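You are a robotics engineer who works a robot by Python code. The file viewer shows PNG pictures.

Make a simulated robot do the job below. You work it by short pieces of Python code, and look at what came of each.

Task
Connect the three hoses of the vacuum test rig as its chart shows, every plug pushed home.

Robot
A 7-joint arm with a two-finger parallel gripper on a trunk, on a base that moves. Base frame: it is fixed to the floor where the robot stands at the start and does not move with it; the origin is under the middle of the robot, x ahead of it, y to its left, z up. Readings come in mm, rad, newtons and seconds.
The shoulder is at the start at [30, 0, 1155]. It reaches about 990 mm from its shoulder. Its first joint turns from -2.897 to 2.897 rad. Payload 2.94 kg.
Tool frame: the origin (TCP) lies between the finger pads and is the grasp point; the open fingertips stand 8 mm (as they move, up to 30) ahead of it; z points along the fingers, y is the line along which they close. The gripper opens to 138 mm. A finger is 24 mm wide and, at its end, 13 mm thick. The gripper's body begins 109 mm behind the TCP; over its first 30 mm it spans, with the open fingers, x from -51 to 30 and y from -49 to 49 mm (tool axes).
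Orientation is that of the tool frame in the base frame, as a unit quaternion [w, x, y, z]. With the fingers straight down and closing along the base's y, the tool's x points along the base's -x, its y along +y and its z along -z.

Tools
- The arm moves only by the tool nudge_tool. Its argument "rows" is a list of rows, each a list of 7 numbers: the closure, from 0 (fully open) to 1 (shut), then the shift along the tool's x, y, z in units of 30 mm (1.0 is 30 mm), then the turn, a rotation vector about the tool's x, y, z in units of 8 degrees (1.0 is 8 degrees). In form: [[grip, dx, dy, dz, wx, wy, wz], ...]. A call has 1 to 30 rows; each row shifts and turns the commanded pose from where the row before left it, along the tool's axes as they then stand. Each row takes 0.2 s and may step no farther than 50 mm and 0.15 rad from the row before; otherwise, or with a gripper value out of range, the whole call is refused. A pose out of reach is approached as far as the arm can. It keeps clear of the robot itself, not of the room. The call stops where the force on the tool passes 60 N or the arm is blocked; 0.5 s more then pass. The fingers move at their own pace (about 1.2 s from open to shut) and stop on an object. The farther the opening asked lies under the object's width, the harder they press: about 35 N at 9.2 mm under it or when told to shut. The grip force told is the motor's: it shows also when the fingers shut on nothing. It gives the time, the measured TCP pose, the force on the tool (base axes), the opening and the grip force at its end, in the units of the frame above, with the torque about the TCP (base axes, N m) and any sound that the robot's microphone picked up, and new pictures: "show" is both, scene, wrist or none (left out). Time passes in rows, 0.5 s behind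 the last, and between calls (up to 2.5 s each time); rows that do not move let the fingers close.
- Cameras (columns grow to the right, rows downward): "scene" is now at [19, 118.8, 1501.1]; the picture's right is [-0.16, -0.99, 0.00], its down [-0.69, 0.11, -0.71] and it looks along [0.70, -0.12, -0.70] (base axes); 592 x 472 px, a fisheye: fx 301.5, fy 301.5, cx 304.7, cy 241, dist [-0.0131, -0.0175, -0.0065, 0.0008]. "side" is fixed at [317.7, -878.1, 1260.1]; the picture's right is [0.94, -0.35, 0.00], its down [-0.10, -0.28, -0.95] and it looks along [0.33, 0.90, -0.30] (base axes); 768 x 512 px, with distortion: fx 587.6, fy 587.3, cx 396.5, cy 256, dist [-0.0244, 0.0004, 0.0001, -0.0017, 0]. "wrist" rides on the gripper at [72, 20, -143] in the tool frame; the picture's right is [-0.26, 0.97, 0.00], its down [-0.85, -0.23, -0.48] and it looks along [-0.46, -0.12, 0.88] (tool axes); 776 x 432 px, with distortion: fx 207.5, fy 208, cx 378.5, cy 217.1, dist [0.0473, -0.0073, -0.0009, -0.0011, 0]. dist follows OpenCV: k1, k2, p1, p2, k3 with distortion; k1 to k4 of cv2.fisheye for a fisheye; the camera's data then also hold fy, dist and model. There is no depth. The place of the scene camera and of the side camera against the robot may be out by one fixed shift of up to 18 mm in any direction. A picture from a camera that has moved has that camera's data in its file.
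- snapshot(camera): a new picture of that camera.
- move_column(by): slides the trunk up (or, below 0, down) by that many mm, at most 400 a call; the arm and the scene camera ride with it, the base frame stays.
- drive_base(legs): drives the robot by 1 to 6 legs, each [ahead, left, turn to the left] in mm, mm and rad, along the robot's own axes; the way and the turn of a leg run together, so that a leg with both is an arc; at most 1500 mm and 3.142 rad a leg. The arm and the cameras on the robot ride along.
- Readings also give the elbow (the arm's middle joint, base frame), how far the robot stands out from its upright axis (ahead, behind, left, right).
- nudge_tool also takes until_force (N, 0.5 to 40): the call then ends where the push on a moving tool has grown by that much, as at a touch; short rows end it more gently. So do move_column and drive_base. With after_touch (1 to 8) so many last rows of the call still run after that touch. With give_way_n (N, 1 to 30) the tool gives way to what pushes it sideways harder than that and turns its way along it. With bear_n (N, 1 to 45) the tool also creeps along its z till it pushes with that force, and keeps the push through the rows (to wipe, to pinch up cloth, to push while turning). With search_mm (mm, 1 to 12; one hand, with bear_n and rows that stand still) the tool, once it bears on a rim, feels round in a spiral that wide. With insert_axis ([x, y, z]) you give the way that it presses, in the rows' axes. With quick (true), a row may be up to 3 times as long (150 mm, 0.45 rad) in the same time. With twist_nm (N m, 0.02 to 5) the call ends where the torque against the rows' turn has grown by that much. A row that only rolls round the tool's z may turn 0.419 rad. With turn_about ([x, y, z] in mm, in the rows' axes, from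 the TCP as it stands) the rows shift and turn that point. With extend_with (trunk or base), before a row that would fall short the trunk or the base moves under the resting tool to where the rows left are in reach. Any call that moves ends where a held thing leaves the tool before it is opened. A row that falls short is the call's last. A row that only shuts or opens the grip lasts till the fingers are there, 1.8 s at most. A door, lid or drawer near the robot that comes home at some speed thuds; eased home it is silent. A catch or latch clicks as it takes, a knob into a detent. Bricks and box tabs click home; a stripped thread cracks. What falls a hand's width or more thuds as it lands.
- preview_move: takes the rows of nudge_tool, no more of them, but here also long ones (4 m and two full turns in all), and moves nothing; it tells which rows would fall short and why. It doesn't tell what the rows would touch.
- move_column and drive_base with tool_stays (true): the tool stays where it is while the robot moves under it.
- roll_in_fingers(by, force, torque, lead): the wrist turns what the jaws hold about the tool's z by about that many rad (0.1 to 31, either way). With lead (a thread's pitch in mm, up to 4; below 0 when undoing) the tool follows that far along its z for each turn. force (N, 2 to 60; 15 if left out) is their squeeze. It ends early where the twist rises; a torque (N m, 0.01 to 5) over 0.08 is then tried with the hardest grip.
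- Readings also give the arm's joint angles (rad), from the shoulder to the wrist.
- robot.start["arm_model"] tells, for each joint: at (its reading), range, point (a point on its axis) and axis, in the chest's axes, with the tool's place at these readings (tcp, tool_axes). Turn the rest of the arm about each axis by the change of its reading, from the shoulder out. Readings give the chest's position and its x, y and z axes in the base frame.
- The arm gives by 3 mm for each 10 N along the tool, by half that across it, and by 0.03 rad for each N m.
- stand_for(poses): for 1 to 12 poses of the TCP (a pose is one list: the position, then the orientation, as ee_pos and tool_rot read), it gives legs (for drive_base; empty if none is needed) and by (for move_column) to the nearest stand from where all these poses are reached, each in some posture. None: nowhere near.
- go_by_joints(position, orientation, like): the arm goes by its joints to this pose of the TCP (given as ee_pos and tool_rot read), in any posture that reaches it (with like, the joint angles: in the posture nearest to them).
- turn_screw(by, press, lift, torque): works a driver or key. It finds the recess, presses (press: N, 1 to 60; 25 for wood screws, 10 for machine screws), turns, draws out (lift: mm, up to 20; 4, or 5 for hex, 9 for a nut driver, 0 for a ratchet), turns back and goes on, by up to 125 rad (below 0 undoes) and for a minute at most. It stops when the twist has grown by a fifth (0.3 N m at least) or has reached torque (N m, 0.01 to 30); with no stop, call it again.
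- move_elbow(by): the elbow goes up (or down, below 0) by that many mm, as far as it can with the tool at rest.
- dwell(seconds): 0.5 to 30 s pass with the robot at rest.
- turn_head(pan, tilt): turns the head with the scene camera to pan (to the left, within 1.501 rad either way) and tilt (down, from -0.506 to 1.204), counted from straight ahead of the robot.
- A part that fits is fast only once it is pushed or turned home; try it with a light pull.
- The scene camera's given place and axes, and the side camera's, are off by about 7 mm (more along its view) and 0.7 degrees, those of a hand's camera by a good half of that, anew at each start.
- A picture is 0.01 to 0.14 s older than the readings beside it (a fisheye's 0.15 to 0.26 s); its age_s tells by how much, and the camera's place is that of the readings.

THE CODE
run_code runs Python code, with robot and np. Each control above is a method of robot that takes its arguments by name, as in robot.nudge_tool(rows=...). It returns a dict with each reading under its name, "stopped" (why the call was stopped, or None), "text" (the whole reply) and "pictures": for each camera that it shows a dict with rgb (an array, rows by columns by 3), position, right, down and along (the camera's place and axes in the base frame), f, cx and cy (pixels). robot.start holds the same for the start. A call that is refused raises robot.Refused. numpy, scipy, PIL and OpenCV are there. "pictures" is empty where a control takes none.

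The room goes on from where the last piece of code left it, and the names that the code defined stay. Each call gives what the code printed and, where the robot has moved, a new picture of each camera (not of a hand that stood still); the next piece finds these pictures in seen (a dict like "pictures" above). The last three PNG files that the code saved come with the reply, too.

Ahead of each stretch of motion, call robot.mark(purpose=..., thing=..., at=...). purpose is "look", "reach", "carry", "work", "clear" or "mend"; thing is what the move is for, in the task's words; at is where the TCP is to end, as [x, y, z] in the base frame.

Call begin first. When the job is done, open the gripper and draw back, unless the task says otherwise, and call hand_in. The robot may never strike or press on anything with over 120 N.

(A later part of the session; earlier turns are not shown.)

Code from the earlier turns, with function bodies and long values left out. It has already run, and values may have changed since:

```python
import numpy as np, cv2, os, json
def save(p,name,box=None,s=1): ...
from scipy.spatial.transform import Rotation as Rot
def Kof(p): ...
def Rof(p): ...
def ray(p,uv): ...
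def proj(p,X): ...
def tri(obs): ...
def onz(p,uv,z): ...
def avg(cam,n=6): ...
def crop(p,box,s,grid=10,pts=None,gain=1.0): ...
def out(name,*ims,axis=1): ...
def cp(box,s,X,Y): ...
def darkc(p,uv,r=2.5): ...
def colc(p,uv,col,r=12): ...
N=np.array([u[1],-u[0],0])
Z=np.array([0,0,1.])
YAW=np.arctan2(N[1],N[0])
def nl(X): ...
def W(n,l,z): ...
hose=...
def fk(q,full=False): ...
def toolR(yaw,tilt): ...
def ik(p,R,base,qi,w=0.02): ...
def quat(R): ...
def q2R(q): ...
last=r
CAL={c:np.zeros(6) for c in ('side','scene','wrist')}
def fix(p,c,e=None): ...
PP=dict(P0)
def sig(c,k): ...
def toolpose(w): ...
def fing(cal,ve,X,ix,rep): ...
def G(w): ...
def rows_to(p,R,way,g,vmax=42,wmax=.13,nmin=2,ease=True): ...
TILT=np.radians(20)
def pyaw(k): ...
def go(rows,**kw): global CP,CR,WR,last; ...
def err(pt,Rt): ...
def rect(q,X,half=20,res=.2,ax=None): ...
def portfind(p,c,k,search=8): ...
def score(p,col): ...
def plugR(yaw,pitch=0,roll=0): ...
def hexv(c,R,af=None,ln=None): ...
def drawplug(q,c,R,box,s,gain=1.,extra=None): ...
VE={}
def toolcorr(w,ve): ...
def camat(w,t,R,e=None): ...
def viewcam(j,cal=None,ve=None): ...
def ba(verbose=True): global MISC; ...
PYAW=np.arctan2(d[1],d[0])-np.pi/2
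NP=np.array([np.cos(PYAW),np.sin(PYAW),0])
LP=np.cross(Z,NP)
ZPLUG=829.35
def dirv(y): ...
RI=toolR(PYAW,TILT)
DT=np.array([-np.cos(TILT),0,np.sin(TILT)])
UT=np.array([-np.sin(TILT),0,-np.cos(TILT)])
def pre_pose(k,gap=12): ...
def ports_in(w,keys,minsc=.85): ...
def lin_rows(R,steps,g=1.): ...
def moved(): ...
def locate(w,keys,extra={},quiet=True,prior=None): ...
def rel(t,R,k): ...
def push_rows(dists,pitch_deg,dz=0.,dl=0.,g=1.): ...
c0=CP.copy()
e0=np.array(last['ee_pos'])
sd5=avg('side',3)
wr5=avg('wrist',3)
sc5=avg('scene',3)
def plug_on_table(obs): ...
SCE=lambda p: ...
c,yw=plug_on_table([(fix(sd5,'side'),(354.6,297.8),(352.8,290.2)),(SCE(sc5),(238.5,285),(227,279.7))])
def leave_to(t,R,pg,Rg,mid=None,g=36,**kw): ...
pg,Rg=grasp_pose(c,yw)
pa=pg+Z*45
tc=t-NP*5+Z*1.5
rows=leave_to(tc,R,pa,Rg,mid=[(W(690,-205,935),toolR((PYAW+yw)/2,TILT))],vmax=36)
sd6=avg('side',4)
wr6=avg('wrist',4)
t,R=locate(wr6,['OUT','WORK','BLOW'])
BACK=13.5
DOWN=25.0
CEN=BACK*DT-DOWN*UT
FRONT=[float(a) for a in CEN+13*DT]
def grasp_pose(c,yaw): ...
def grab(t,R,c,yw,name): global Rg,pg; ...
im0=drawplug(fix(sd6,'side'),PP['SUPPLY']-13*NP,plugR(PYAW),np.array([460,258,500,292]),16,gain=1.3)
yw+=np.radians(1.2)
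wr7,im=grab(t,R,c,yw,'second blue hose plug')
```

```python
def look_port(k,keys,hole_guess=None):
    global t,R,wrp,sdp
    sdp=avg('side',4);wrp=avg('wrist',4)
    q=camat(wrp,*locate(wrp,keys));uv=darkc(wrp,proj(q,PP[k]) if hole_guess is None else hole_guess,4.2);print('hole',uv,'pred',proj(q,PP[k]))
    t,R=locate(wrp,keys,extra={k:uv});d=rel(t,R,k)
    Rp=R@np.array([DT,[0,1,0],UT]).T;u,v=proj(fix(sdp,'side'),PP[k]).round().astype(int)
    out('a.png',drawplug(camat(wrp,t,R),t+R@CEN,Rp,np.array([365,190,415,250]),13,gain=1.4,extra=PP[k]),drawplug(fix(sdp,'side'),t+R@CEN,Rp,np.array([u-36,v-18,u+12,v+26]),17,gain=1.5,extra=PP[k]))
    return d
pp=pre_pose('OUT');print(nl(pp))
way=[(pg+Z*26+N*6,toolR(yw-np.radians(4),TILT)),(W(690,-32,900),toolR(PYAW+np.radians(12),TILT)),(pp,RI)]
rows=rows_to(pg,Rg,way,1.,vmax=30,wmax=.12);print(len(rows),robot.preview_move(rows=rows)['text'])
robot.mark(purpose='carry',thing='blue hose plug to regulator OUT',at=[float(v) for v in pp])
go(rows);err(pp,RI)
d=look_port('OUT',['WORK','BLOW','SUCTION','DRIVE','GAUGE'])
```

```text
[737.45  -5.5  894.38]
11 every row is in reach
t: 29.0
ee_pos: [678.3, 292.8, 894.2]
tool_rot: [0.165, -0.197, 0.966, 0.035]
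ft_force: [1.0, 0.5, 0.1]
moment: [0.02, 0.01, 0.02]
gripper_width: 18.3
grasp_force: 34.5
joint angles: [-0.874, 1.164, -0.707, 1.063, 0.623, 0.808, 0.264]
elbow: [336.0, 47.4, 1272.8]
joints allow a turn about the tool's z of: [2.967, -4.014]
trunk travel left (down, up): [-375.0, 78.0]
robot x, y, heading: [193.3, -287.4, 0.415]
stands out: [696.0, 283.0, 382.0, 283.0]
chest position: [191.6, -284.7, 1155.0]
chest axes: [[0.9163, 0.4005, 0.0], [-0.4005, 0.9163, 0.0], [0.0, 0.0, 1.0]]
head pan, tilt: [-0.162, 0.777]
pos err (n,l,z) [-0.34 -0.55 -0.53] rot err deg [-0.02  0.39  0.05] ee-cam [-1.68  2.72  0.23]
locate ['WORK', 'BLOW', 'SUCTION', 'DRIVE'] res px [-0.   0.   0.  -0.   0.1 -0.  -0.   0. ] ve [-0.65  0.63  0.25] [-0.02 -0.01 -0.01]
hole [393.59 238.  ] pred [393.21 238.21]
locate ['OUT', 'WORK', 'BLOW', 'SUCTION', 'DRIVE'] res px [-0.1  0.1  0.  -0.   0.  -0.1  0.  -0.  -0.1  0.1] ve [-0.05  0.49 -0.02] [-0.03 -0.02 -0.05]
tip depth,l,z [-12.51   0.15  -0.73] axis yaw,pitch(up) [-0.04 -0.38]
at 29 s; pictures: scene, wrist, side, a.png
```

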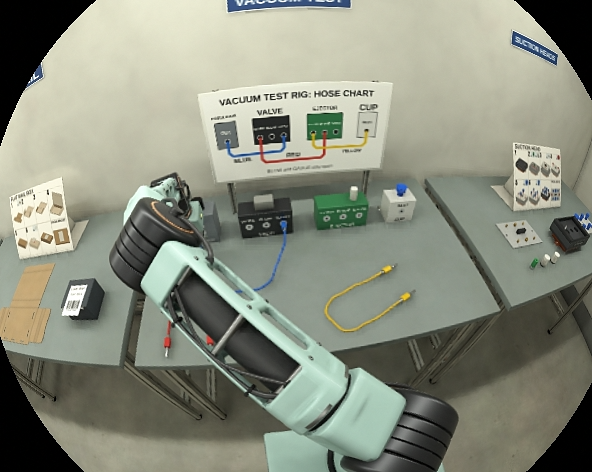

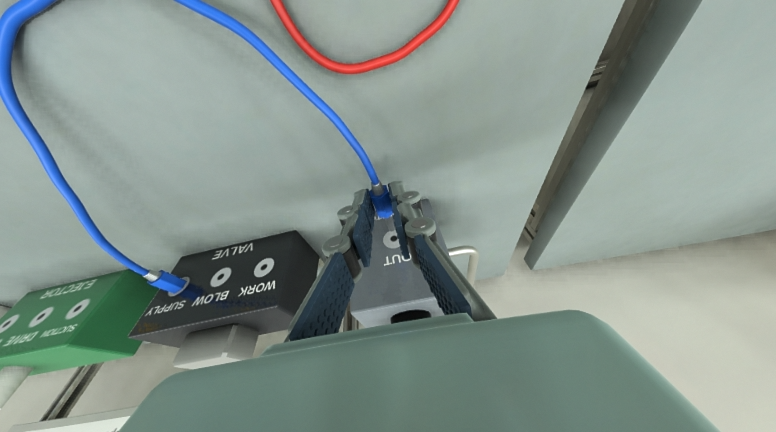

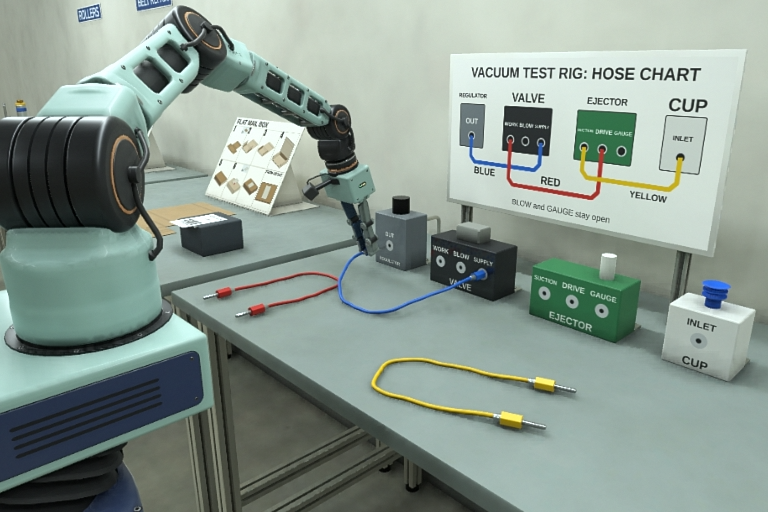

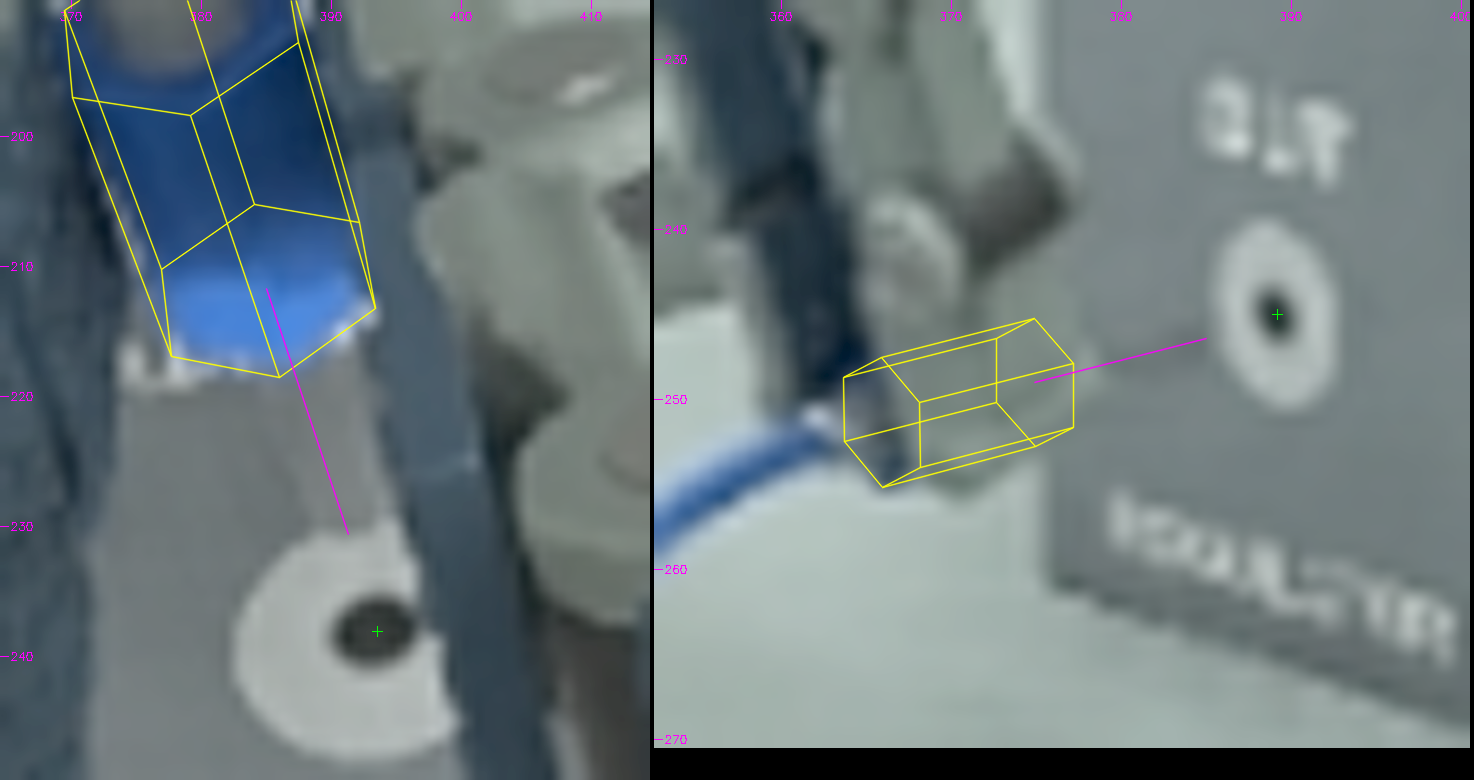

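```python
def insert(k,d,name,keys,over=13,dl=0,dz=0):
    global c0,e0,t,R,wrp,sdp
    gap=-d[0];corr=-LP*(d[1]-dl)-Z*(d[2]-dz);n=6;free=gap+21-8
    steps=[NP*4+corr,NP*4]+[NP*free/n]*n
    rest=9+over
    rows=lin_rows(R,steps)+push_rows([3,3,2.5,2.5,2.5]+[(rest-13.5)/5]*5,2.0,dz=1.6)
    robot.mark(purpose='work',thing=name,at=[float(v) for v in t+NP*(gap+30)+corr])
    c0=CP.copy();e0=np.array(last['ee_pos'])
    go(rows,until_force=25,turn_about=FRONT);moved();check(k,keys)
def check(k,keys):
    global t,R,wrp,sdp
    sdp=avg('side',3);wrp=avg('wrist',3)
    t,R=locate(wrp,keys);rel(t,R,k);u,v=proj(fix(sdp,'side'),PP[k]).round().astype(int)
    out('b.png',drawplug(camat(wrp,t,R),PP[k]-13*NP,plugR(PYAW),np.array([360,175,415,235]),12,gain=1.4),crop(wrp,(360,175,415,235),12,gain=1.4),crop(sdp,(u-25,v-20,u+15,v+20),10,gain=1.5))
KO=['WORK','BLOW','SUCTION','DRIVE','GAUGE']
insert('OUT',d,'blue hose plug pushed home in regulator OUT',KO,dz=.2)
```

```text
t: 33.5
ee_pos: [717.4, 308.8, 895.2]
tool_rot: [0.167, -0.198, 0.965, 0.031]
ft_force: [-4.7, -2.4, 2.5]
moment: [-0.01, 0.04, 0.01]
gripper_width: 18.3
grasp_force: 34.6
joint angles: [-0.752, 1.29, -0.709, 0.752, 0.593, 0.946, 0.332]
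elbow: [382.2, 40.0, 1228.3]
joints allow a turn about the tool's z of: [2.793, -3.665]
trunk travel left (down, up): [-375.0, 79.0]
robot x, y, heading: [193.6, -287.3, 0.415]
stands out: [739.0, 283.0, 383.0, 283.0]
chest position: [191.2, -285.1, 1155.0]
chest axes: [[0.9164, 0.4002, 0.0009], [-0.4002, 0.9164, 0.0003], [-0.0007, -0.0006, 1.0]]
head pan, tilt: [-0.162, 0.777]
heard: snap
stopped in row 18: the force on the tool changed by as much as was asked; the commanded pose now lies on the row's line, as far along as the tool got
moved [42.94 -0.82  0.  ]
moved [42.24 -0.67  1.  ]
force n,l,z [-5.27 -0.36  2.5 ]
locate ['WORK', 'BLOW', 'SUCTION'] res px [ 0.   0.1 -0.  -0.  -0.  -0. ] ve [-0.6   1.59  1.09] [ 0.01  0.   -0.03]
tip depth,l,z [30.49  0.05  0.15] axis yaw,pitch(up) [-0.1  -0.42]
at 34 s; pictures: scene, wrist, side, b.png
```

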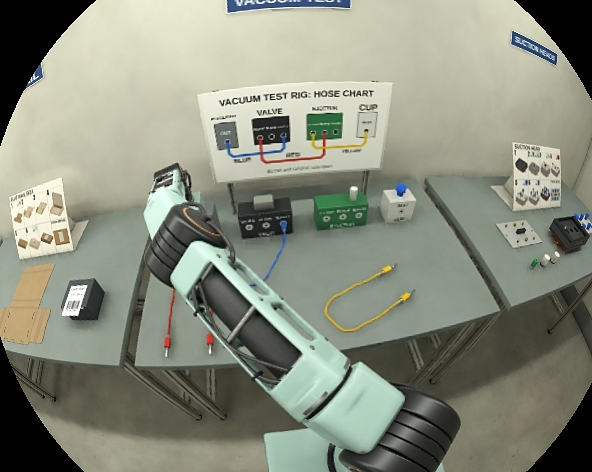

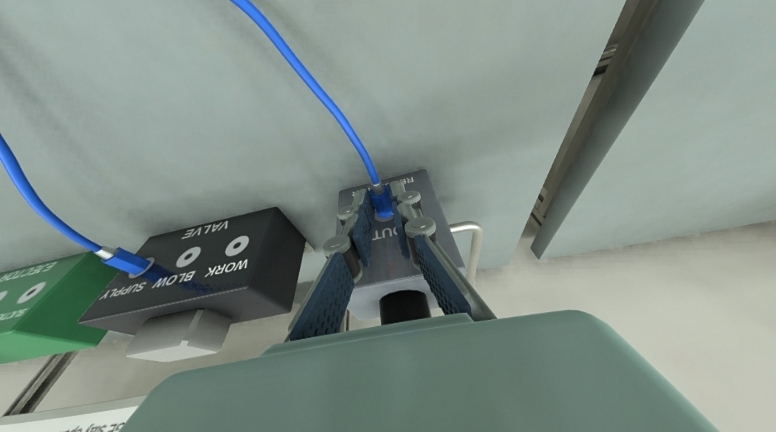

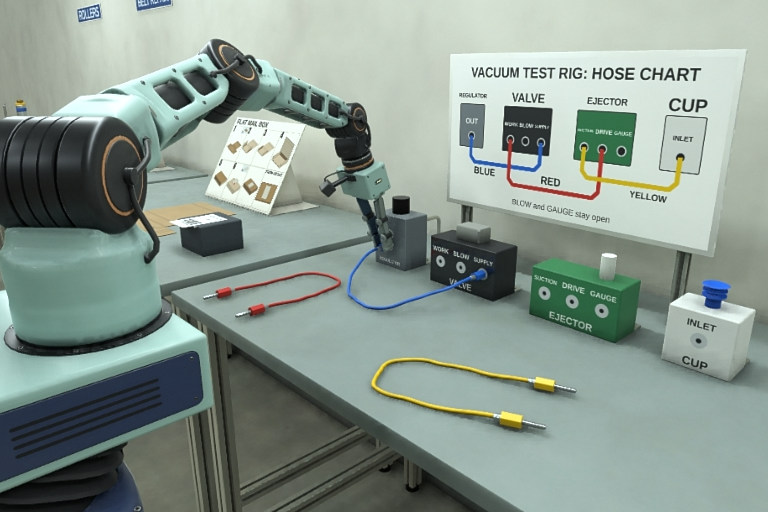

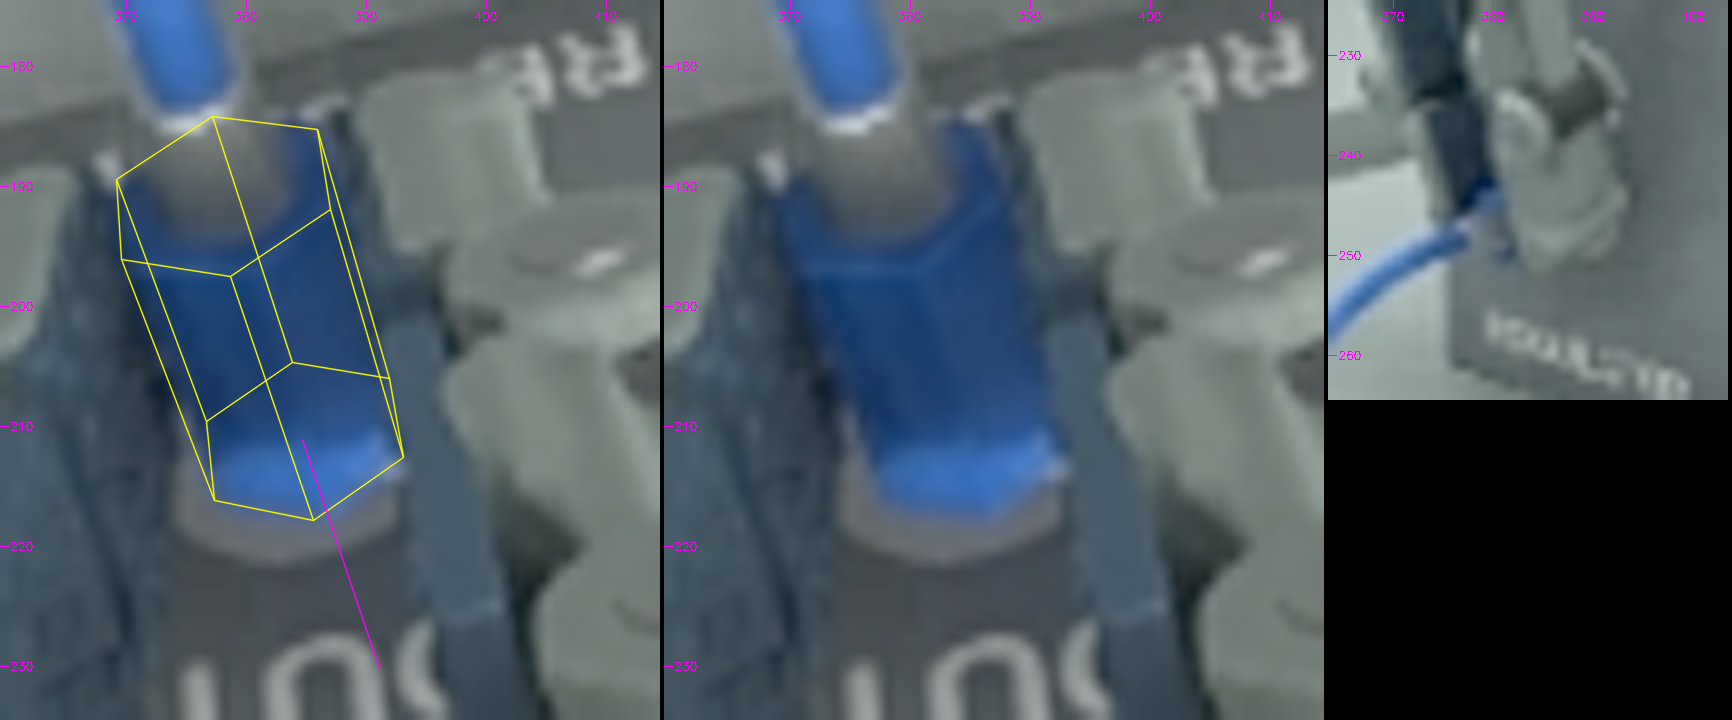

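```python
def tug(k,name,keys,dist=6.,pitch=-.6):
    global c0,e0
    c0=CP.copy();e0=np.array(last['ee_pos'])
    robot.mark(purpose='work',thing='light pull on '+name,at=[float(v) for v in t-NP*.5])
    go(push_rows([-dist/2]*2,pitch,dz=-.6)+[[1,0,0,0,0,0,0]]*2,turn_about=FRONT);moved();check(k,keys)
tug('OUT','the blue hose plug in OUT',KO)
sc=avg('scene',4)
out('a.png',crop(sdp,(490,365,590,440),9),crop(sc,(370,255,425,310),12))
```

```text
t: 34.4
ee_pos: [717.2, 308.5, 894.9]
tool_rot: [0.171, -0.197, 0.965, 0.033]
ft_force: [7.9, 3.0, 2.4]
mean force: [7.01, 3.59, 1.34]
moment: [0.15, -0.2, 0.05]
gripper_width: 18.3
grasp_force: 35.0
joint angles: [-0.763, 1.276, -0.705, 0.787, 0.595, 0.922, 0.321]
elbow: [379.0, 43.8, 1233.3]
joints allow a turn about the tool's z of: [2.793, -3.665]
trunk travel left (down, up): [-375.0, 79.0]
robot x, y, heading: [193.5, -287.3, 0.415]
stands out: [739.0, 283.0, 383.0, 283.0]
chest position: [192.5, -285.5, 1154.5]
chest axes: [[0.9164, 0.4003, -0.0006], [-0.4003, 0.9164, 0.0], [0.0005, 0.0002, 1.0]]
head pan, tilt: [-0.162, 0.777]
moved [0.71 0.43 0.48]
moved [-0.3 -0.2 -0.3]
force n,l,z [ 8.44 -0.35  2.4 ]
locate ['WORK', 'BLOW', 'SUCTION'] res px [ 0.   0.1 -0.  -0.  -0.  -0.1] ve [-0.9   0.52 -0.04] [ 0.04  0.02 -0.03]
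tip depth,l,z [30.72 -0.27 -0.  ] axis yaw,pitch(up) [-0.03  0.08]
at 34 s; pictures: scene, wrist, side, b.png, a.png
```

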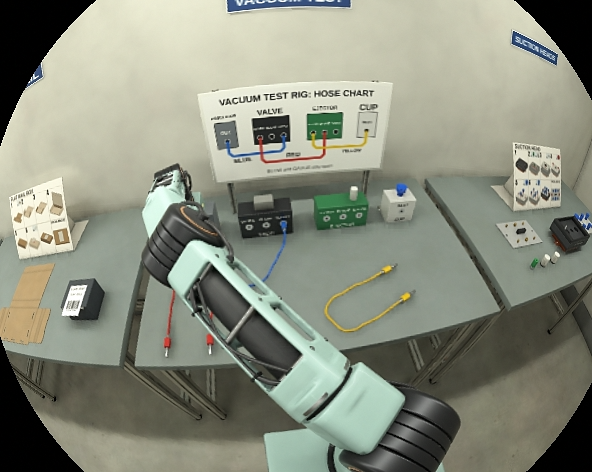

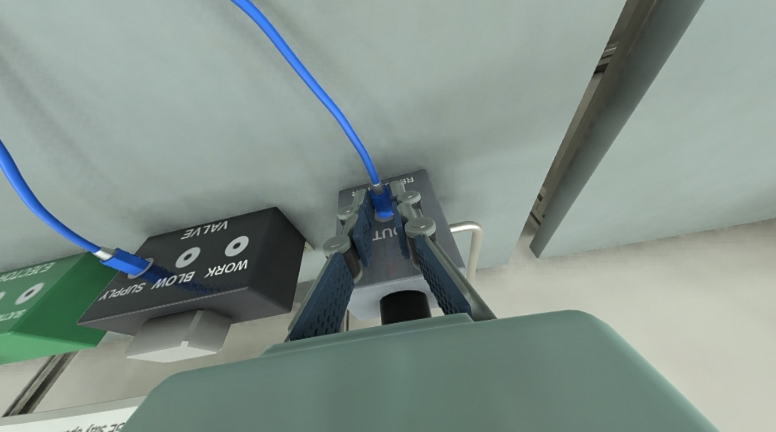

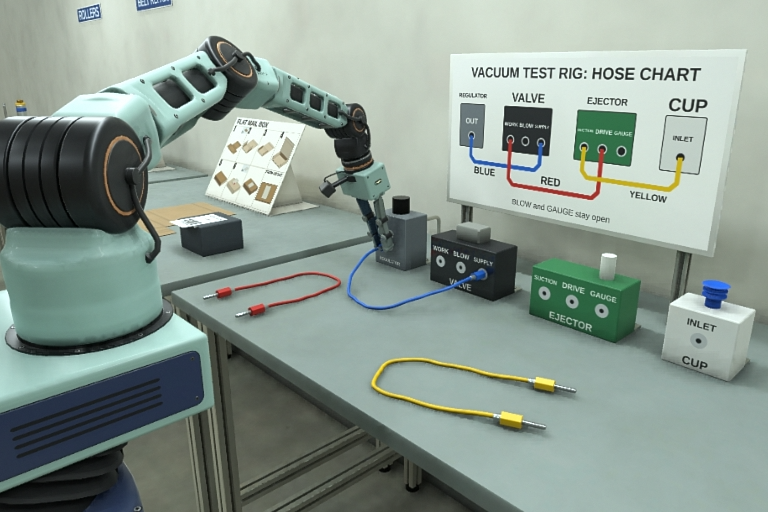

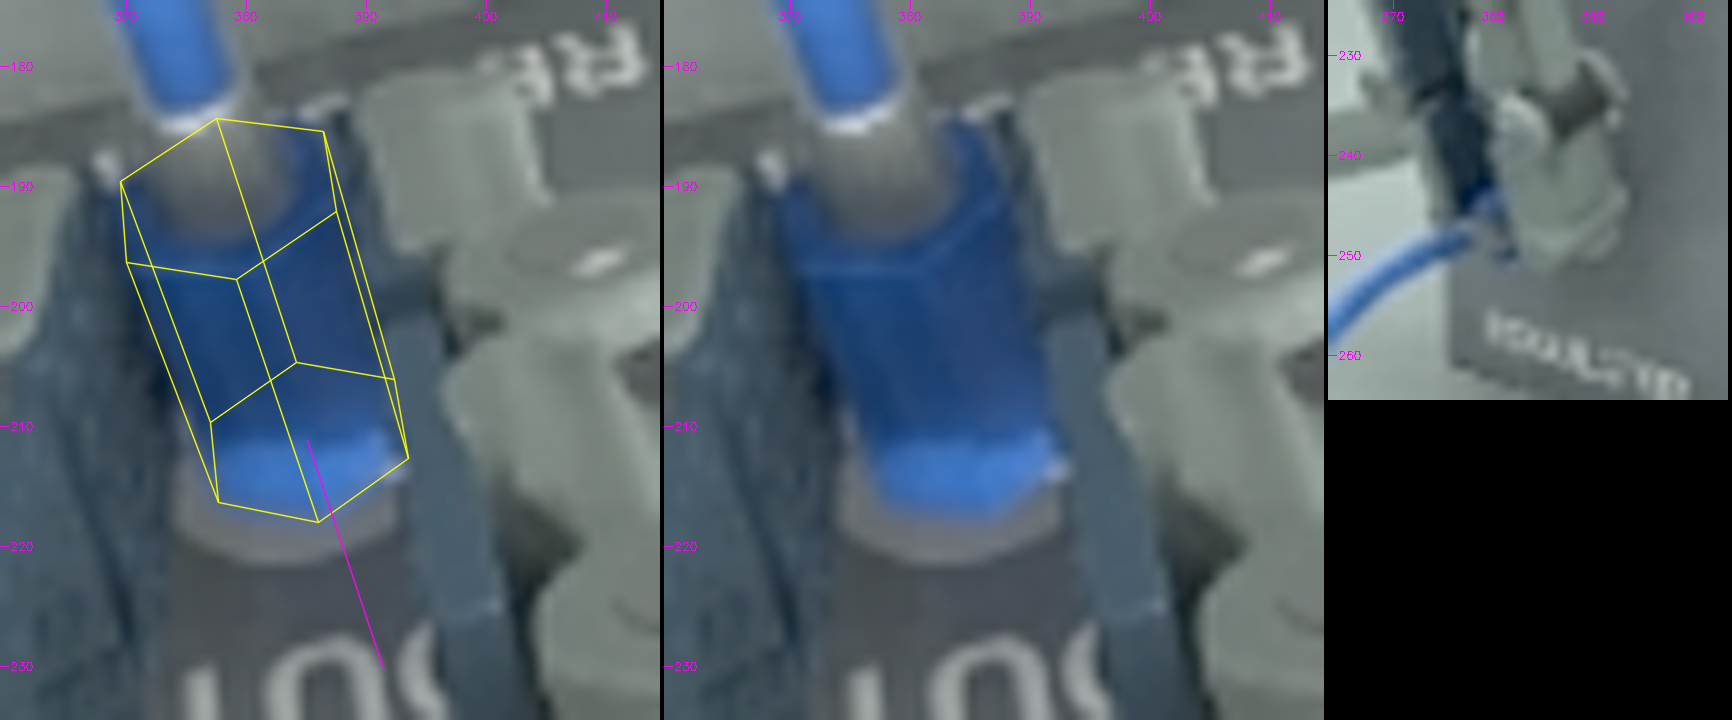

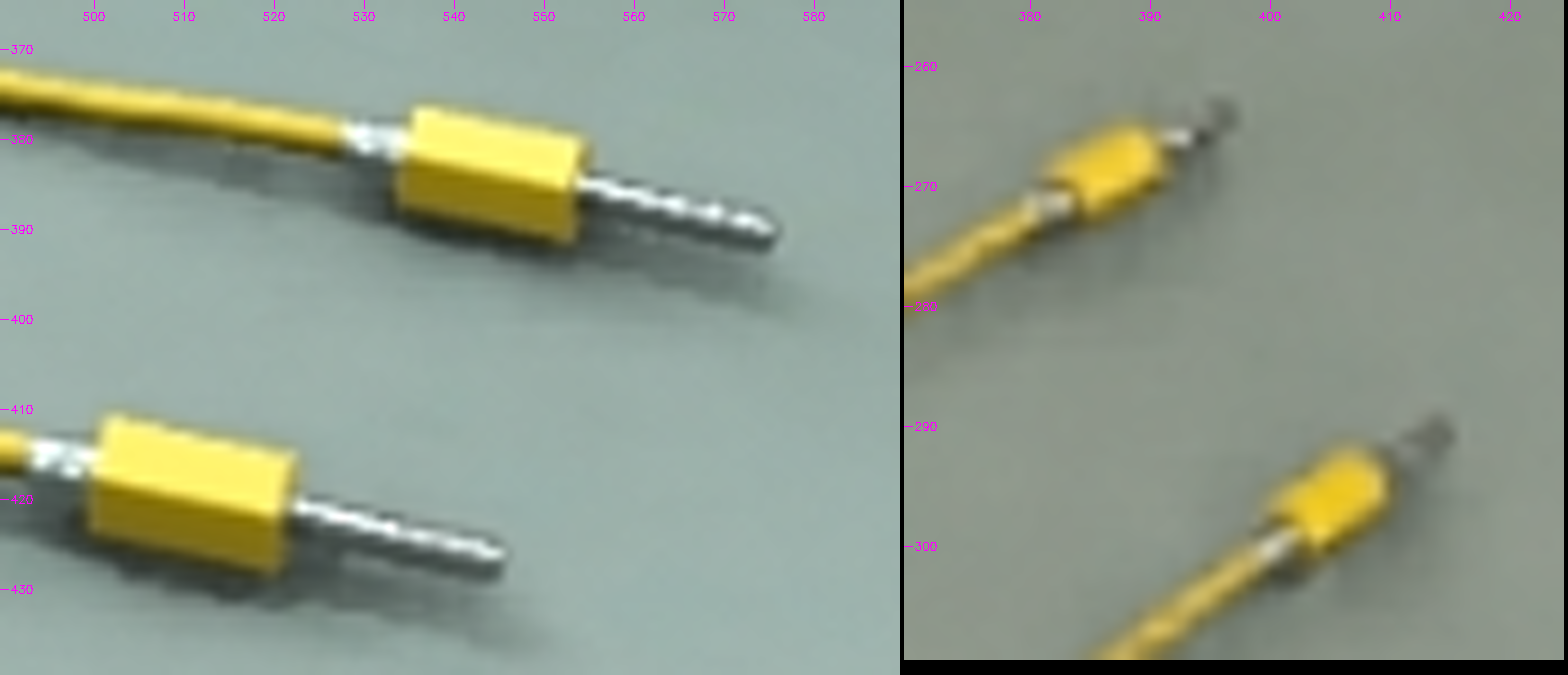

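```python
import time
from scipy.optimize import minimize
from scipy.interpolate import splprep,splev
def resample(P,n):
    tck,u=splprep(np.array(P).T,s=0,k=2);X=np.array(splev(np.linspace(0,1,600),tck)).T
    s=np.r_[0,np.cumsum(np.linalg.norm(np.diff(X,axis=0),axis=1))];t=np.linspace(0,s[-1],n+1)
    return np.array([np.interp(t,s,X[:,i]) for i in range(X.shape[1])]).T,s[-1]
class Rod:
    # table frame (n,l,height over table); starts at the held plug's ferrule end
    def __init__(s,pts,yaw0,yaw1,EI=6e5,mp=120,mu=.5,n=20,natural=1.,tw=.8):
        X,Lh=resample(pts,n);s.l=Lh/n;s.n=n;d=np.diff(X,axis=0);y=np.unwrap(np.r_[yaw0+np.pi,np.arctan2(d[:,1],d[:,0]),yaw1])
        s.R=Rot.from_euler('z',y[1:,None]).as_matrix();s.rest=Rot.from_euler('z',np.diff(y)[:,None]*natural).as_matrix()
        s.k=EI/s.l*np.array([tw,1,1]);s.mu=mu;s.w=np.r_[[s.l]*n,[mp/8]*8,0];s.rad=np.r_[[3.]*n,[0]*8,3]
        s.box=np.array([[23+a,b,c] for a in(-13,13) for b in(-7.5,7.5) for c in(-7.5,7.5)]+[[63,0,0]],float)
        s.prev=None;s.Nf=s.w.copy();s.kg=40.
    def pts(s,R,p0):
        X=p0+np.cumsum(R[:-1,:,0]*s.l,0);return np.r_[X,X[-1]+s.box@R[-1].T]
    def step(s,c,yaw):
        Rr=Rot.from_euler('z',yaw+np.pi).as_matrix();p0=np.array(c)+Rr[:,0]*23;n=s.n;R0=s.R;sc=.01
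        iu=np.triu_indices(n,4)
        def f(x):
            th=x.reshape(-1,3)*sc;R=Rot.from_rotvec(th).as_matrix()@R0;Rp=np.r_[Rr[None],R[:-1]]@s.rest
            d=Rot.from_matrix(Rp.transpose(0,2,1)@R).as_rotvec();m=d*s.k;E=.5*(m*d).sum()
            m=m+.5*np.cross(d,m);M=np.einsum('nij,nj->ni',Rp,m);g=M.copy();g[:-1]-=M[1:]
            X=s.pts(R,p0);F=np.zeros_like(X);E+=s.w@X[:,2];F[:,2]+=s.w
            pen=np.clip(s.rad-X[:,2],0,None);E+=.5*s.kg*(pen**2).sum();F[:,2]-=s.kg*pen
            if s.prev is not None:
                v=X[:,:2]-s.prev[:,:2];a=np.sqrt((v**2).sum(1)+.04);E+=s.mu*(s.Nf*a).sum();F[:,:2]+=(s.mu*s.Nf/a)[:,None]*v
            S=np.cumsum(F[::-1],0)[::-1]
            g[:-1]+=np.cross(R[:-1,:,0]*s.l,S[:n]);g[-1]+=np.cross(X[n:]-X[n-1],F[n:]).sum(0)
            g=g-.5*np.cross(th,g)
            return E,g.ravel()*sc
        r=minimize(f,np.zeros(3*(n+1)),jac=True,method='L-BFGS-B',options=dict(maxiter=150,maxcor=30))
        s.R=Rot.from_rotvec(r.x.reshape(-1,3)*sc).as_matrix()@R0;X=s.pts(s.R,p0);s.prev=X
        s.Nf=.4*s.Nf+.6*s.kg*np.clip(s.rad-X[:,2],0,None);s.X=np.r_[p0[None],X[:n]];s.pc=X[n-1]+s.R[-1][:,0]*23
        s.py=np.degrees(np.arctan2(s.R[-1][1,0],s.R[-1][0,0]));s.roll=np.degrees(np.arctan2(s.R[-1][2,1],s.R[-1][2,2]))
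    def run(s,way,ds=8):
        way=np.array(way,float);s.hist=[]
        for a,b in zip(way[:-1],way[1:]):
            m=int(max(np.linalg.norm(b[:3]-a[:3])/ds,abs(b[3]-a[3])/4,1))
            for i in range(1,m+1):
                v=a+(b-a)*i/m;s.step(v[:3],np.radians(v[3]));s.hist.append((s.X.copy(),s.pc.copy(),s.py,s.roll))
        return s
ZT=821.7
def hpts(k): return nl(np.array([onz(viewcam(1),q,ZT+3.5) for q in hose[k]]))[:,:2]
HB=hpts('b');HB[0]=nl(PP['b1'])[:2]-23*dirv(np.radians(95))[:2];HB[-1]=nl(PP['b2'])[:2]-23*dirv(np.radians(82))[:2]
wayb=[(682.4,-146.6,7.6,95),(682.4,-146.6,7.6,95),(682,-152,35,89),(720,-246,52,18),(748,-270,47.6,0),(790,-271,47.6,0)]
ims=[]
for EI,mp,mu,nat in [(3e5,100,.5,1),(1.5e6,100,.5,1),(1.5e6,250,.5,1),(6e5,100,.5,0)]:
    t0=time.time();rd=Rod(HB,np.radians(95),np.radians(82),EI,mp,mu,natural=nat).run(wayb)
    print(EI,mp,mu,nat,rd.pc,round(rd.py),round(rd.roll),round(time.time()-t0,1))
    Xw=np.array([W(x[0],x[1],x[2]+ZT) for x in np.r_[rd.X,rd.pc[None]]])
    ims.append(crop(sd6,(330,260,500,370),4,pts=proj(fix(sd6,'side'),Xw)))
print('seen: 608.5,-120.2, yaw 55.8')
out('a.png',np.concatenate(ims[:2],1),np.concatenate(ims[2:],1),axis=0)
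```

```text
300000.0 100 0.5 1 [ 598.86 -146.84    6.56] 84 1 2.7
1500000.0 100 0.5 1 [ 605.77 -154.53    6.48] 56 -1 1.9
1500000.0 250 0.5 1 [ 602.39 -149.05    5.57] 60 -1 1.9
600000.0 100 0.5 0 [ 720.6  -684.32    6.53] -96 2 3.9
seen: 608.5,-120.2, yaw 55.8
at 34 s; pictures: a.png
```

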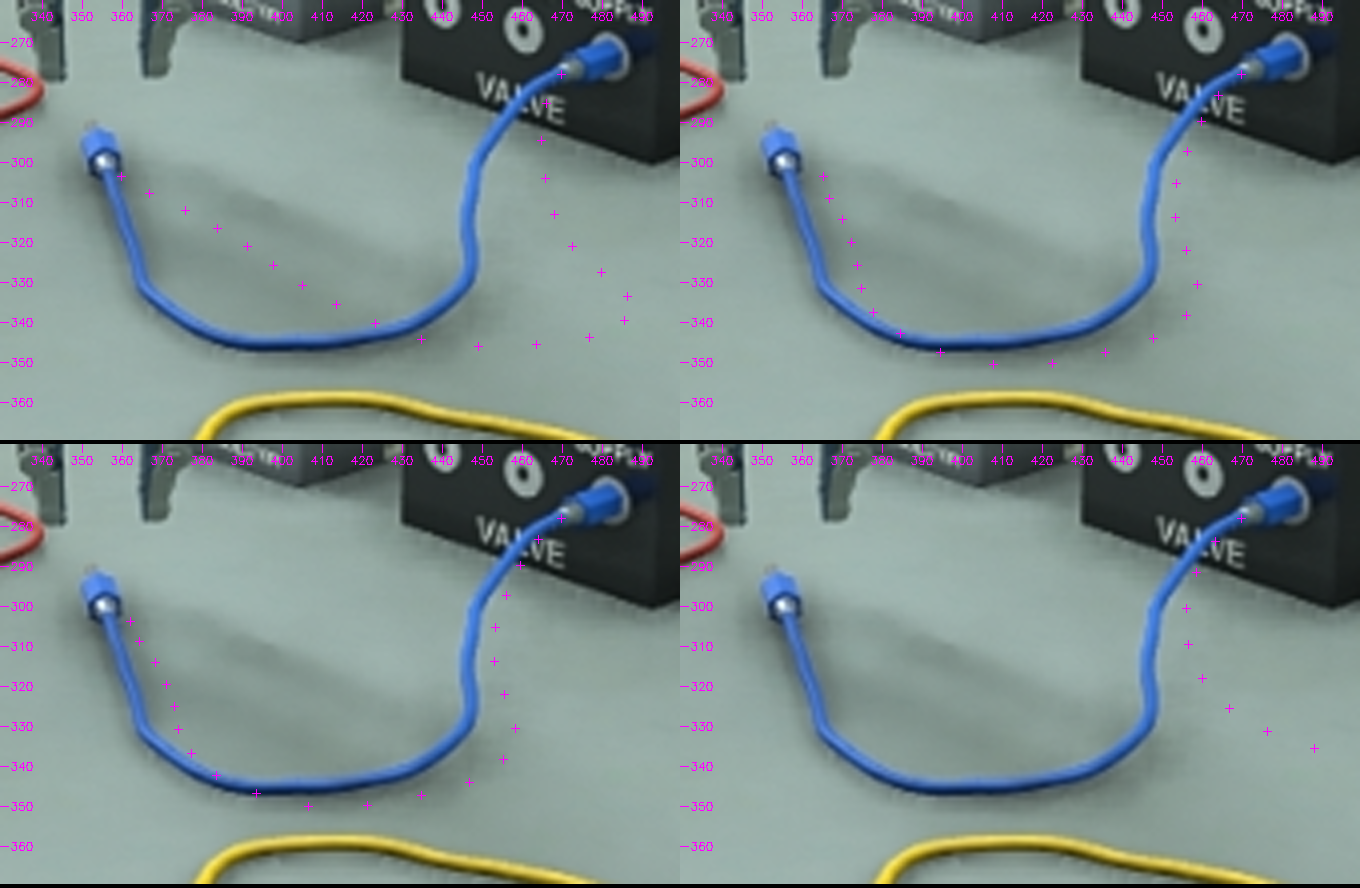

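```python
for EI,mp,mu in [(2.5e6,100,.5),(4e6,100,.5),(4e6,250,.5),(8e6,250,.5),(8e6,500,.5),(2.5e6,250,.3)]:
    rd=Rod(HB,np.radians(95),np.radians(82),EI,mp,mu).run(wayb);print(EI,mp,mu,rd.pc,round(rd.py),round(rd.roll))
HR=hpts('r');HR[0]=nl(PP['r1'])[:2]+[23,0];HR[-1]=nl(PP['r2'])[:2]+[23,0]
blue_now=nl(np.array([onz(fix(sdp,'side'),q,ZT+z) for q,z in [((377,248),47),((358,266),30),((349,288),8),((360,303),3),((378,308),3),((405,302),8),((440,290),28),((470,277),47)]]))[:,:2]
yel_now=nl(np.array([onz(fix(sdp,'side'),q,ZT+3) for q in [(545,384),(480,371),(430,361),(395,360),(380,370),(373,384),(390,394),(440,407),(510,420)]]))[:,:2]
print(blue_now.round().tolist(),yel_now.round().tolist())
def plot(rds,way,size=.62):
    im=np.full((int(620*size),int(1000*size),3),255,np.uint8)
    T=lambda X:np.c_[(230-np.array(X)[:,1])*size,(900-np.array(X)[:,0])*size].astype(np.int32)
    cv2.polylines(im,[T([(900,170),(372,180),(365,-770)])],False,(0,0,0),1);cv2.polylines(im,[T([(803,45),(801,-725)])],False,(90,90,90),3)
    cv2.polylines(im,[T(blue_now)],False,(0,0,255),2);cv2.polylines(im,[T(yel_now)],False,(220,190,0),2);cv2.polylines(im,[T(np.array(way))],False,(0,160,0),1)
    for rd in rds:
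        for h in rd.hist[::10]: cv2.polylines(im,[T(np.r_[h[0],h[1][None]])],False,(255,205,205),1)
    for rd in rds:
        cv2.polylines(im,[T([h[1] for h in rd.hist])],False,(200,0,200),1)
        cv2.polylines(im,[T(np.r_[rd.X,rd.pc[None],(rd.pc+43*dirv(np.radians(rd.py)))[None]])],False,(220,0,0),2)
    return im
st=[(441.7,79.9,7.6,180)]*2;en=[(700,-455,75,0),(748,-466,47.6,0),(790,-466,47.6,0)]
paths={'A':st+[(460,80,60,180),(540,50,170,130),(590,-100,200,60),(640,-330,150,10)]+en,
 'B':st+[(470,80,50,178),(600,80,120,120),(680,-40,130,45),(690,-280,110,0)]+en,
 'C':st+[(460,70,60,175),(520,-60,160,140),(560,-250,170,80),(620,-400,130,25)]+en,
 'D':st+[(470,80,70,180),(560,60,230,150),(600,-100,260,90),(640,-330,170,25)]+en}
ims=[]
for k,w in paths.items():
    rds=[Rod(HR,np.pi,np.pi,EI,mp,.5).run(w) for EI,mp in [(2.5e6,100),(6e6,300)]]
    for rd in rds: print(k,rd.pc,round(rd.py),round(rd.roll),'min n',min(h[1][0] for h in rd.hist).round(),'max h',max(h[1][2] for h in rd.hist).round(),'max n hose',max(h[0][:,0].max() for h in rd.hist[:-15]).round())
    ims.append(plot(rds,w))
out('a.png',np.concatenate(ims[:2],1),np.concatenate(ims[2:],1),axis=0)
```

```text
2500000.0 100 0.5 [ 609.52 -135.46    6.47] 57 -1
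4000000.0 100 0.5 [ 623.25 -112.75    6.5 ] 56 -2
4000000.0 250 0.5 [ 609.63 -130.98    5.57] 58 -3
8000000.0 250 0.5 [649.32 -96.35   5.63] 50 -6
8000000.0 500 0.5 [ 611.31 -123.35    4.06] 59 -7
2500000.0 250 0.3 [ 611.21 -129.4     5.56] 58 -1
[[772.0, -3.0], [694.0, -30.0], [634.0, -72.0], [606.0, -138.0], [615.0, -180.0], [663.0, -202.0], [718.0, -240.0], [774.0, -266.0]] [[600.0, -547.0], [563.0, -460.0], [533.0, -388.0], [497.0, -349.0], [459.0, -356.0], [425.0, -379.0], [424.0, -415.0], [449.0, -484.0], [491.0, -566.0]]
A [ 746.33 -251.11    6.48] 25 -1 min n 443.0 max h 11.0 max n hose 726.0
A [ 546.01 -215.07    5.35] 86 -5 min n 434.0 max h 7.0 max n hose 682.0
B [ 586.57 -182.81    6.5 ] 77 -1 min n 443.0 max h 9.0 max n hose 713.0
B [ 578.33 -203.96    5.35] 79 -5 min n 443.0 max h 7.0 max n hose 700.0
C [ 809.65 -312.95    6.47] -3 -1 min n 443.0 max h 11.0 max n hose 688.0
C [ 517.03 -229.91    5.35] 94 -5 min n 443.0 max h 7.0 max n hose 675.0
D [ 576.16 -185.87    6.5 ] 80 -1 min n 442.0 max h 9.0 max n hose 689.0
D [ 543.4  -216.21    5.35] 87 -5 min n 443.0 max h 12.0 max n hose 706.0
at 34 s; pictures: a.png
```

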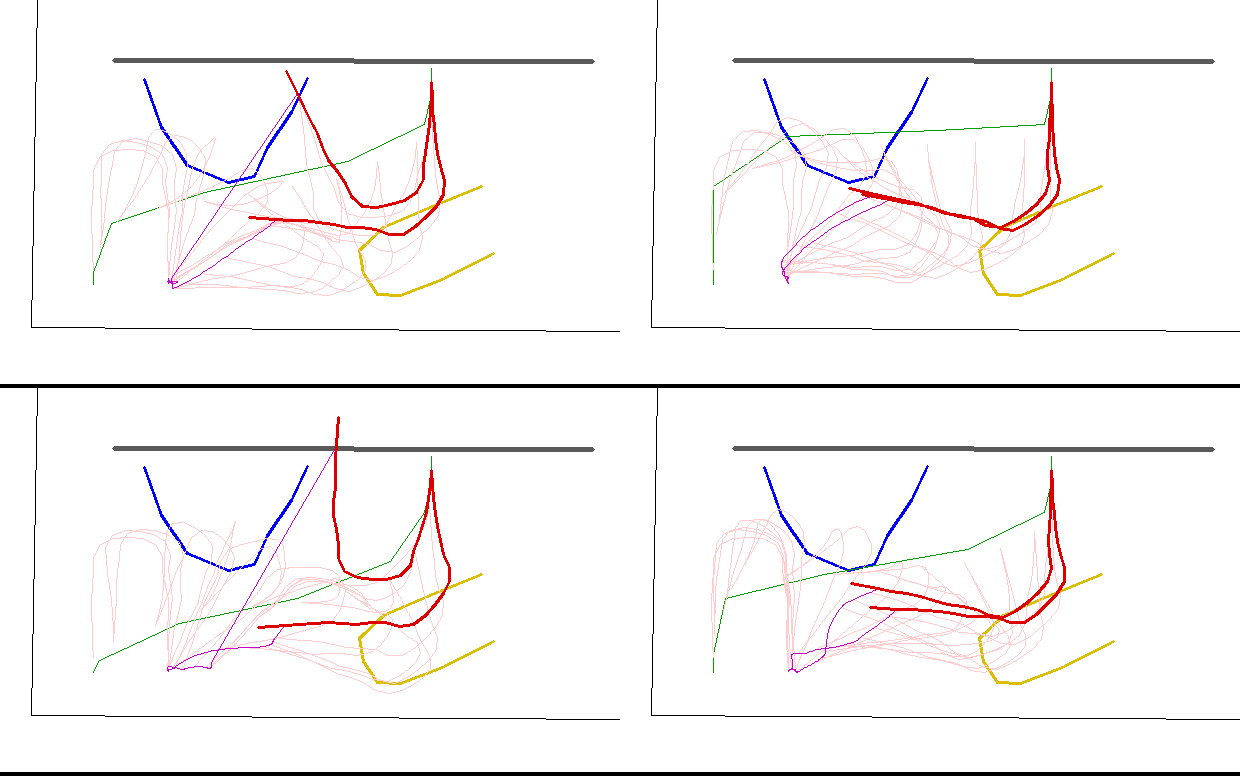

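```python
Y=(490,365);Y2=(370,255)
c1,y1w=plug_on_table([(fix(sdp,'side'),cp(Y,9,492,175),cp(Y,9,778,237)),(SCE(sc),cp(Y2,12,1107-904,172),cp(Y2,12,1237-904,108))])
c2,y2w=plug_on_table([(fix(sdp,'side'),cp(Y,9,193,495),cp(Y,9,507,567)),(SCE(sc),cp(Y2,12,1332-904,503),cp(Y2,12,1452-904,428))])
a1=np.degrees(y1w-YAW);a2=np.degrees(y2w-YAW);p1=nl(c1);p2=nl(c2);print(p1,a1,p2,a2)
HY=yel_now.copy();HY[0]=p1[:2]-23*dirv(np.radians(a1))[:2];HY[-1]=p2[:2]-23*dirv(np.radians(a2))[:2]
w1=[(p1[0],p1[1],7.6,a1)]*2+[(p1[0]+8,p1[1]+4,35,a1+4),(700,-440,52,-12),(748,-411,47.6,0),(790,-411,47.6,0)]
w2=[(p2[0],p2[1],7.6,a2)]*2+[(p2[0]+8,p2[1]-4,35,a2+4),(670,-660,52,-12),(746,-676,47.6,0),(788,-676,47.6,0)]
ims=[]
for H,b0,b1_,w in [(HY,a1,a2,w1),(HY[::-1],a2,a1,w2)]:
    rds=[Rod(H,np.radians(b0),np.radians(b1_),EI,mp,.5).run(w) for EI,mp in [(3e6,120),(6e6,350)]]
    for rd in rds: print(rd.pc,round(rd.py),round(rd.roll),'min n',min(h[1][0] for h in rd.hist).round())
    ims.append(plot(rds,w))
out('a.png',*ims)
```

```text
[ 591.49 -550.82  829.45] [ 607.25 -591.16  829.2 ] 43.3 -45.1
   [ 593.94 -551.26  829.45] [ 607.65 -592.22  829.2 ] 43.2 -47.9
   [ 486.13 -570.33  829.45] [ 502.99 -610.2   829.2 ] 43.3 -43.5
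   [ 487.68 -571.43  829.45] [ 501.7  -609.12  829.2 ] 40.2 -46.0
[ 592.71 -551.04  829.45] -70.07553854806734 [ 486.9  -570.88  829.45] -68.29736201852704
[ 489.4  -578.66    6.37] -96 1 min n 486.0
[ 491.76 -576.3     5.04] -97 4 min n 486.0
[ 746.34 -536.35    6.33] 15 -3 min n 594.0
[ 726.55 -537.48    4.9 ] 23 -8 min n 594.0
at 34 s; pictures: a.png
```

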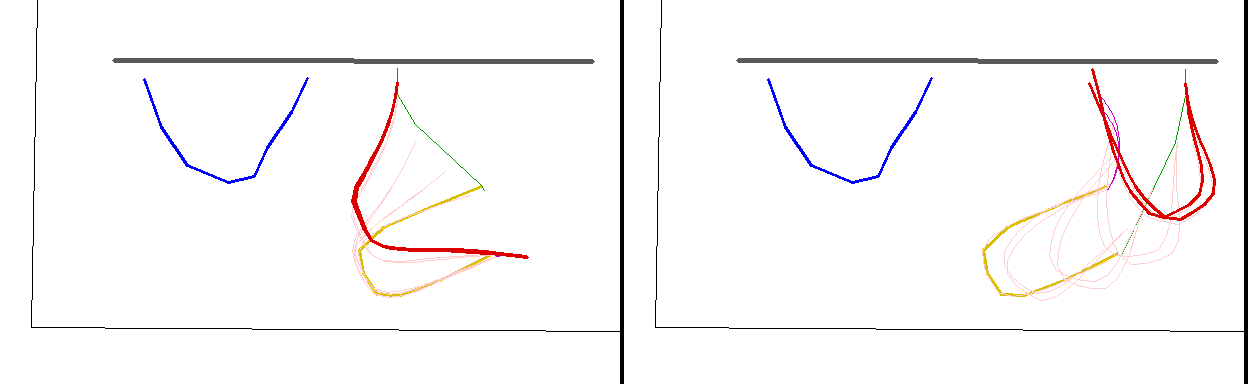

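```python
def release_and_reach(c,yw,mid,oldname,name,keys,vmax=42):
    global t,R,wr6,sd6,pa
    pg,Rg=grasp_pose(c,yw);pa=pg+Z*45
    rows=leave_to(t,R,pa,Rg,mid=mid,vmax=vmax)
    pv=robot.preview_move(rows=rows)['text'];print(len(rows),pv)
    if pv!='every row is in reach': return
    robot.mark(purpose='clear',thing=oldname,at=[float(v) for v in t-R[:,2]*32])
    robot.nudge_tool(rows=[[G(36),0,0,0,0,0,0]])
    robot.mark(purpose='reach',thing=name,at=[float(v) for v in pg])
    go(rows);err(pa,Rg)
    sd6=avg('side',4);wr6=avg('wrist',4)
    t,R=locate(wr6,keys)
    u,v=proj(fix(sd6,'side'),c).round().astype(int)
    out('a.png',drawplug(camat(wr6,t,R),c,plugR(yw),np.array([345,135,415,210]),12),drawplug(fix(sd6,'side'),c,plugR(yw),np.array([u-35,v-30,u+40,v+25]),9))
c=c1+(nl(c1)*0)+W(-.8,0,0);yw=y1w+np.radians(.8)
mid=[(W(715,-75,945),toolR(PYAW-np.radians(6),TILT)),(W(625,-420,945),toolR(YAW-np.radians(55),TILT))]
release_and_reach(c,yw,mid,'blue hose plug in regulator OUT','yellow hose plug',['SUCTION','DRIVE','GAUGE','INLET'])
```

```text
17 every row is in reach
t: 39.4
ee_pos: [747.6, -259.3, 902.4]
tool_rot: [0.154, 0.383, 0.908, -0.076]
ft_force: [0.3, 0.4, -0.9]
moment: [0.0, 0.02, 0.01]
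gripper_width: 35.4
grasp_force: 0.0
joint angles: [-0.475, 0.906, -0.953, 1.883, 0.778, 0.576, 0.377]
elbow: [430.3, -62.0, 1360.6]
joints allow a turn about the tool's z of: [2.967, -4.887]
trunk travel left (down, up): [-374.0, 79.0]
robot x, y, heading: [193.3, -287.4, 0.415]
stands out: [561.0, 283.0, 283.0, 283.0]
chest position: [193.4, -286.4, 1153.5]
chest axes: [[0.9163, 0.4005, -0.0001], [-0.4005, 0.9163, 0.0], [0.0001, 0.0, 1.0]]
head pan, tilt: [-0.162, 0.777]
pos err (n,l,z) [-9.08  0.88  2.59] rot err deg [ 1.31  0.16 -0.39] ee-cam [-0.74  3.11 -0.3 ]
locate ['DRIVE', 'GAUGE', 'INLET'] res px [ 0.1  0.1 -0.1  0.  -0.  -0.1] ve [0.67 2.26 0.15] [ 0.07  0.02 -0.01]
at 39 s; pictures: scene, wrist, side, a.png
```

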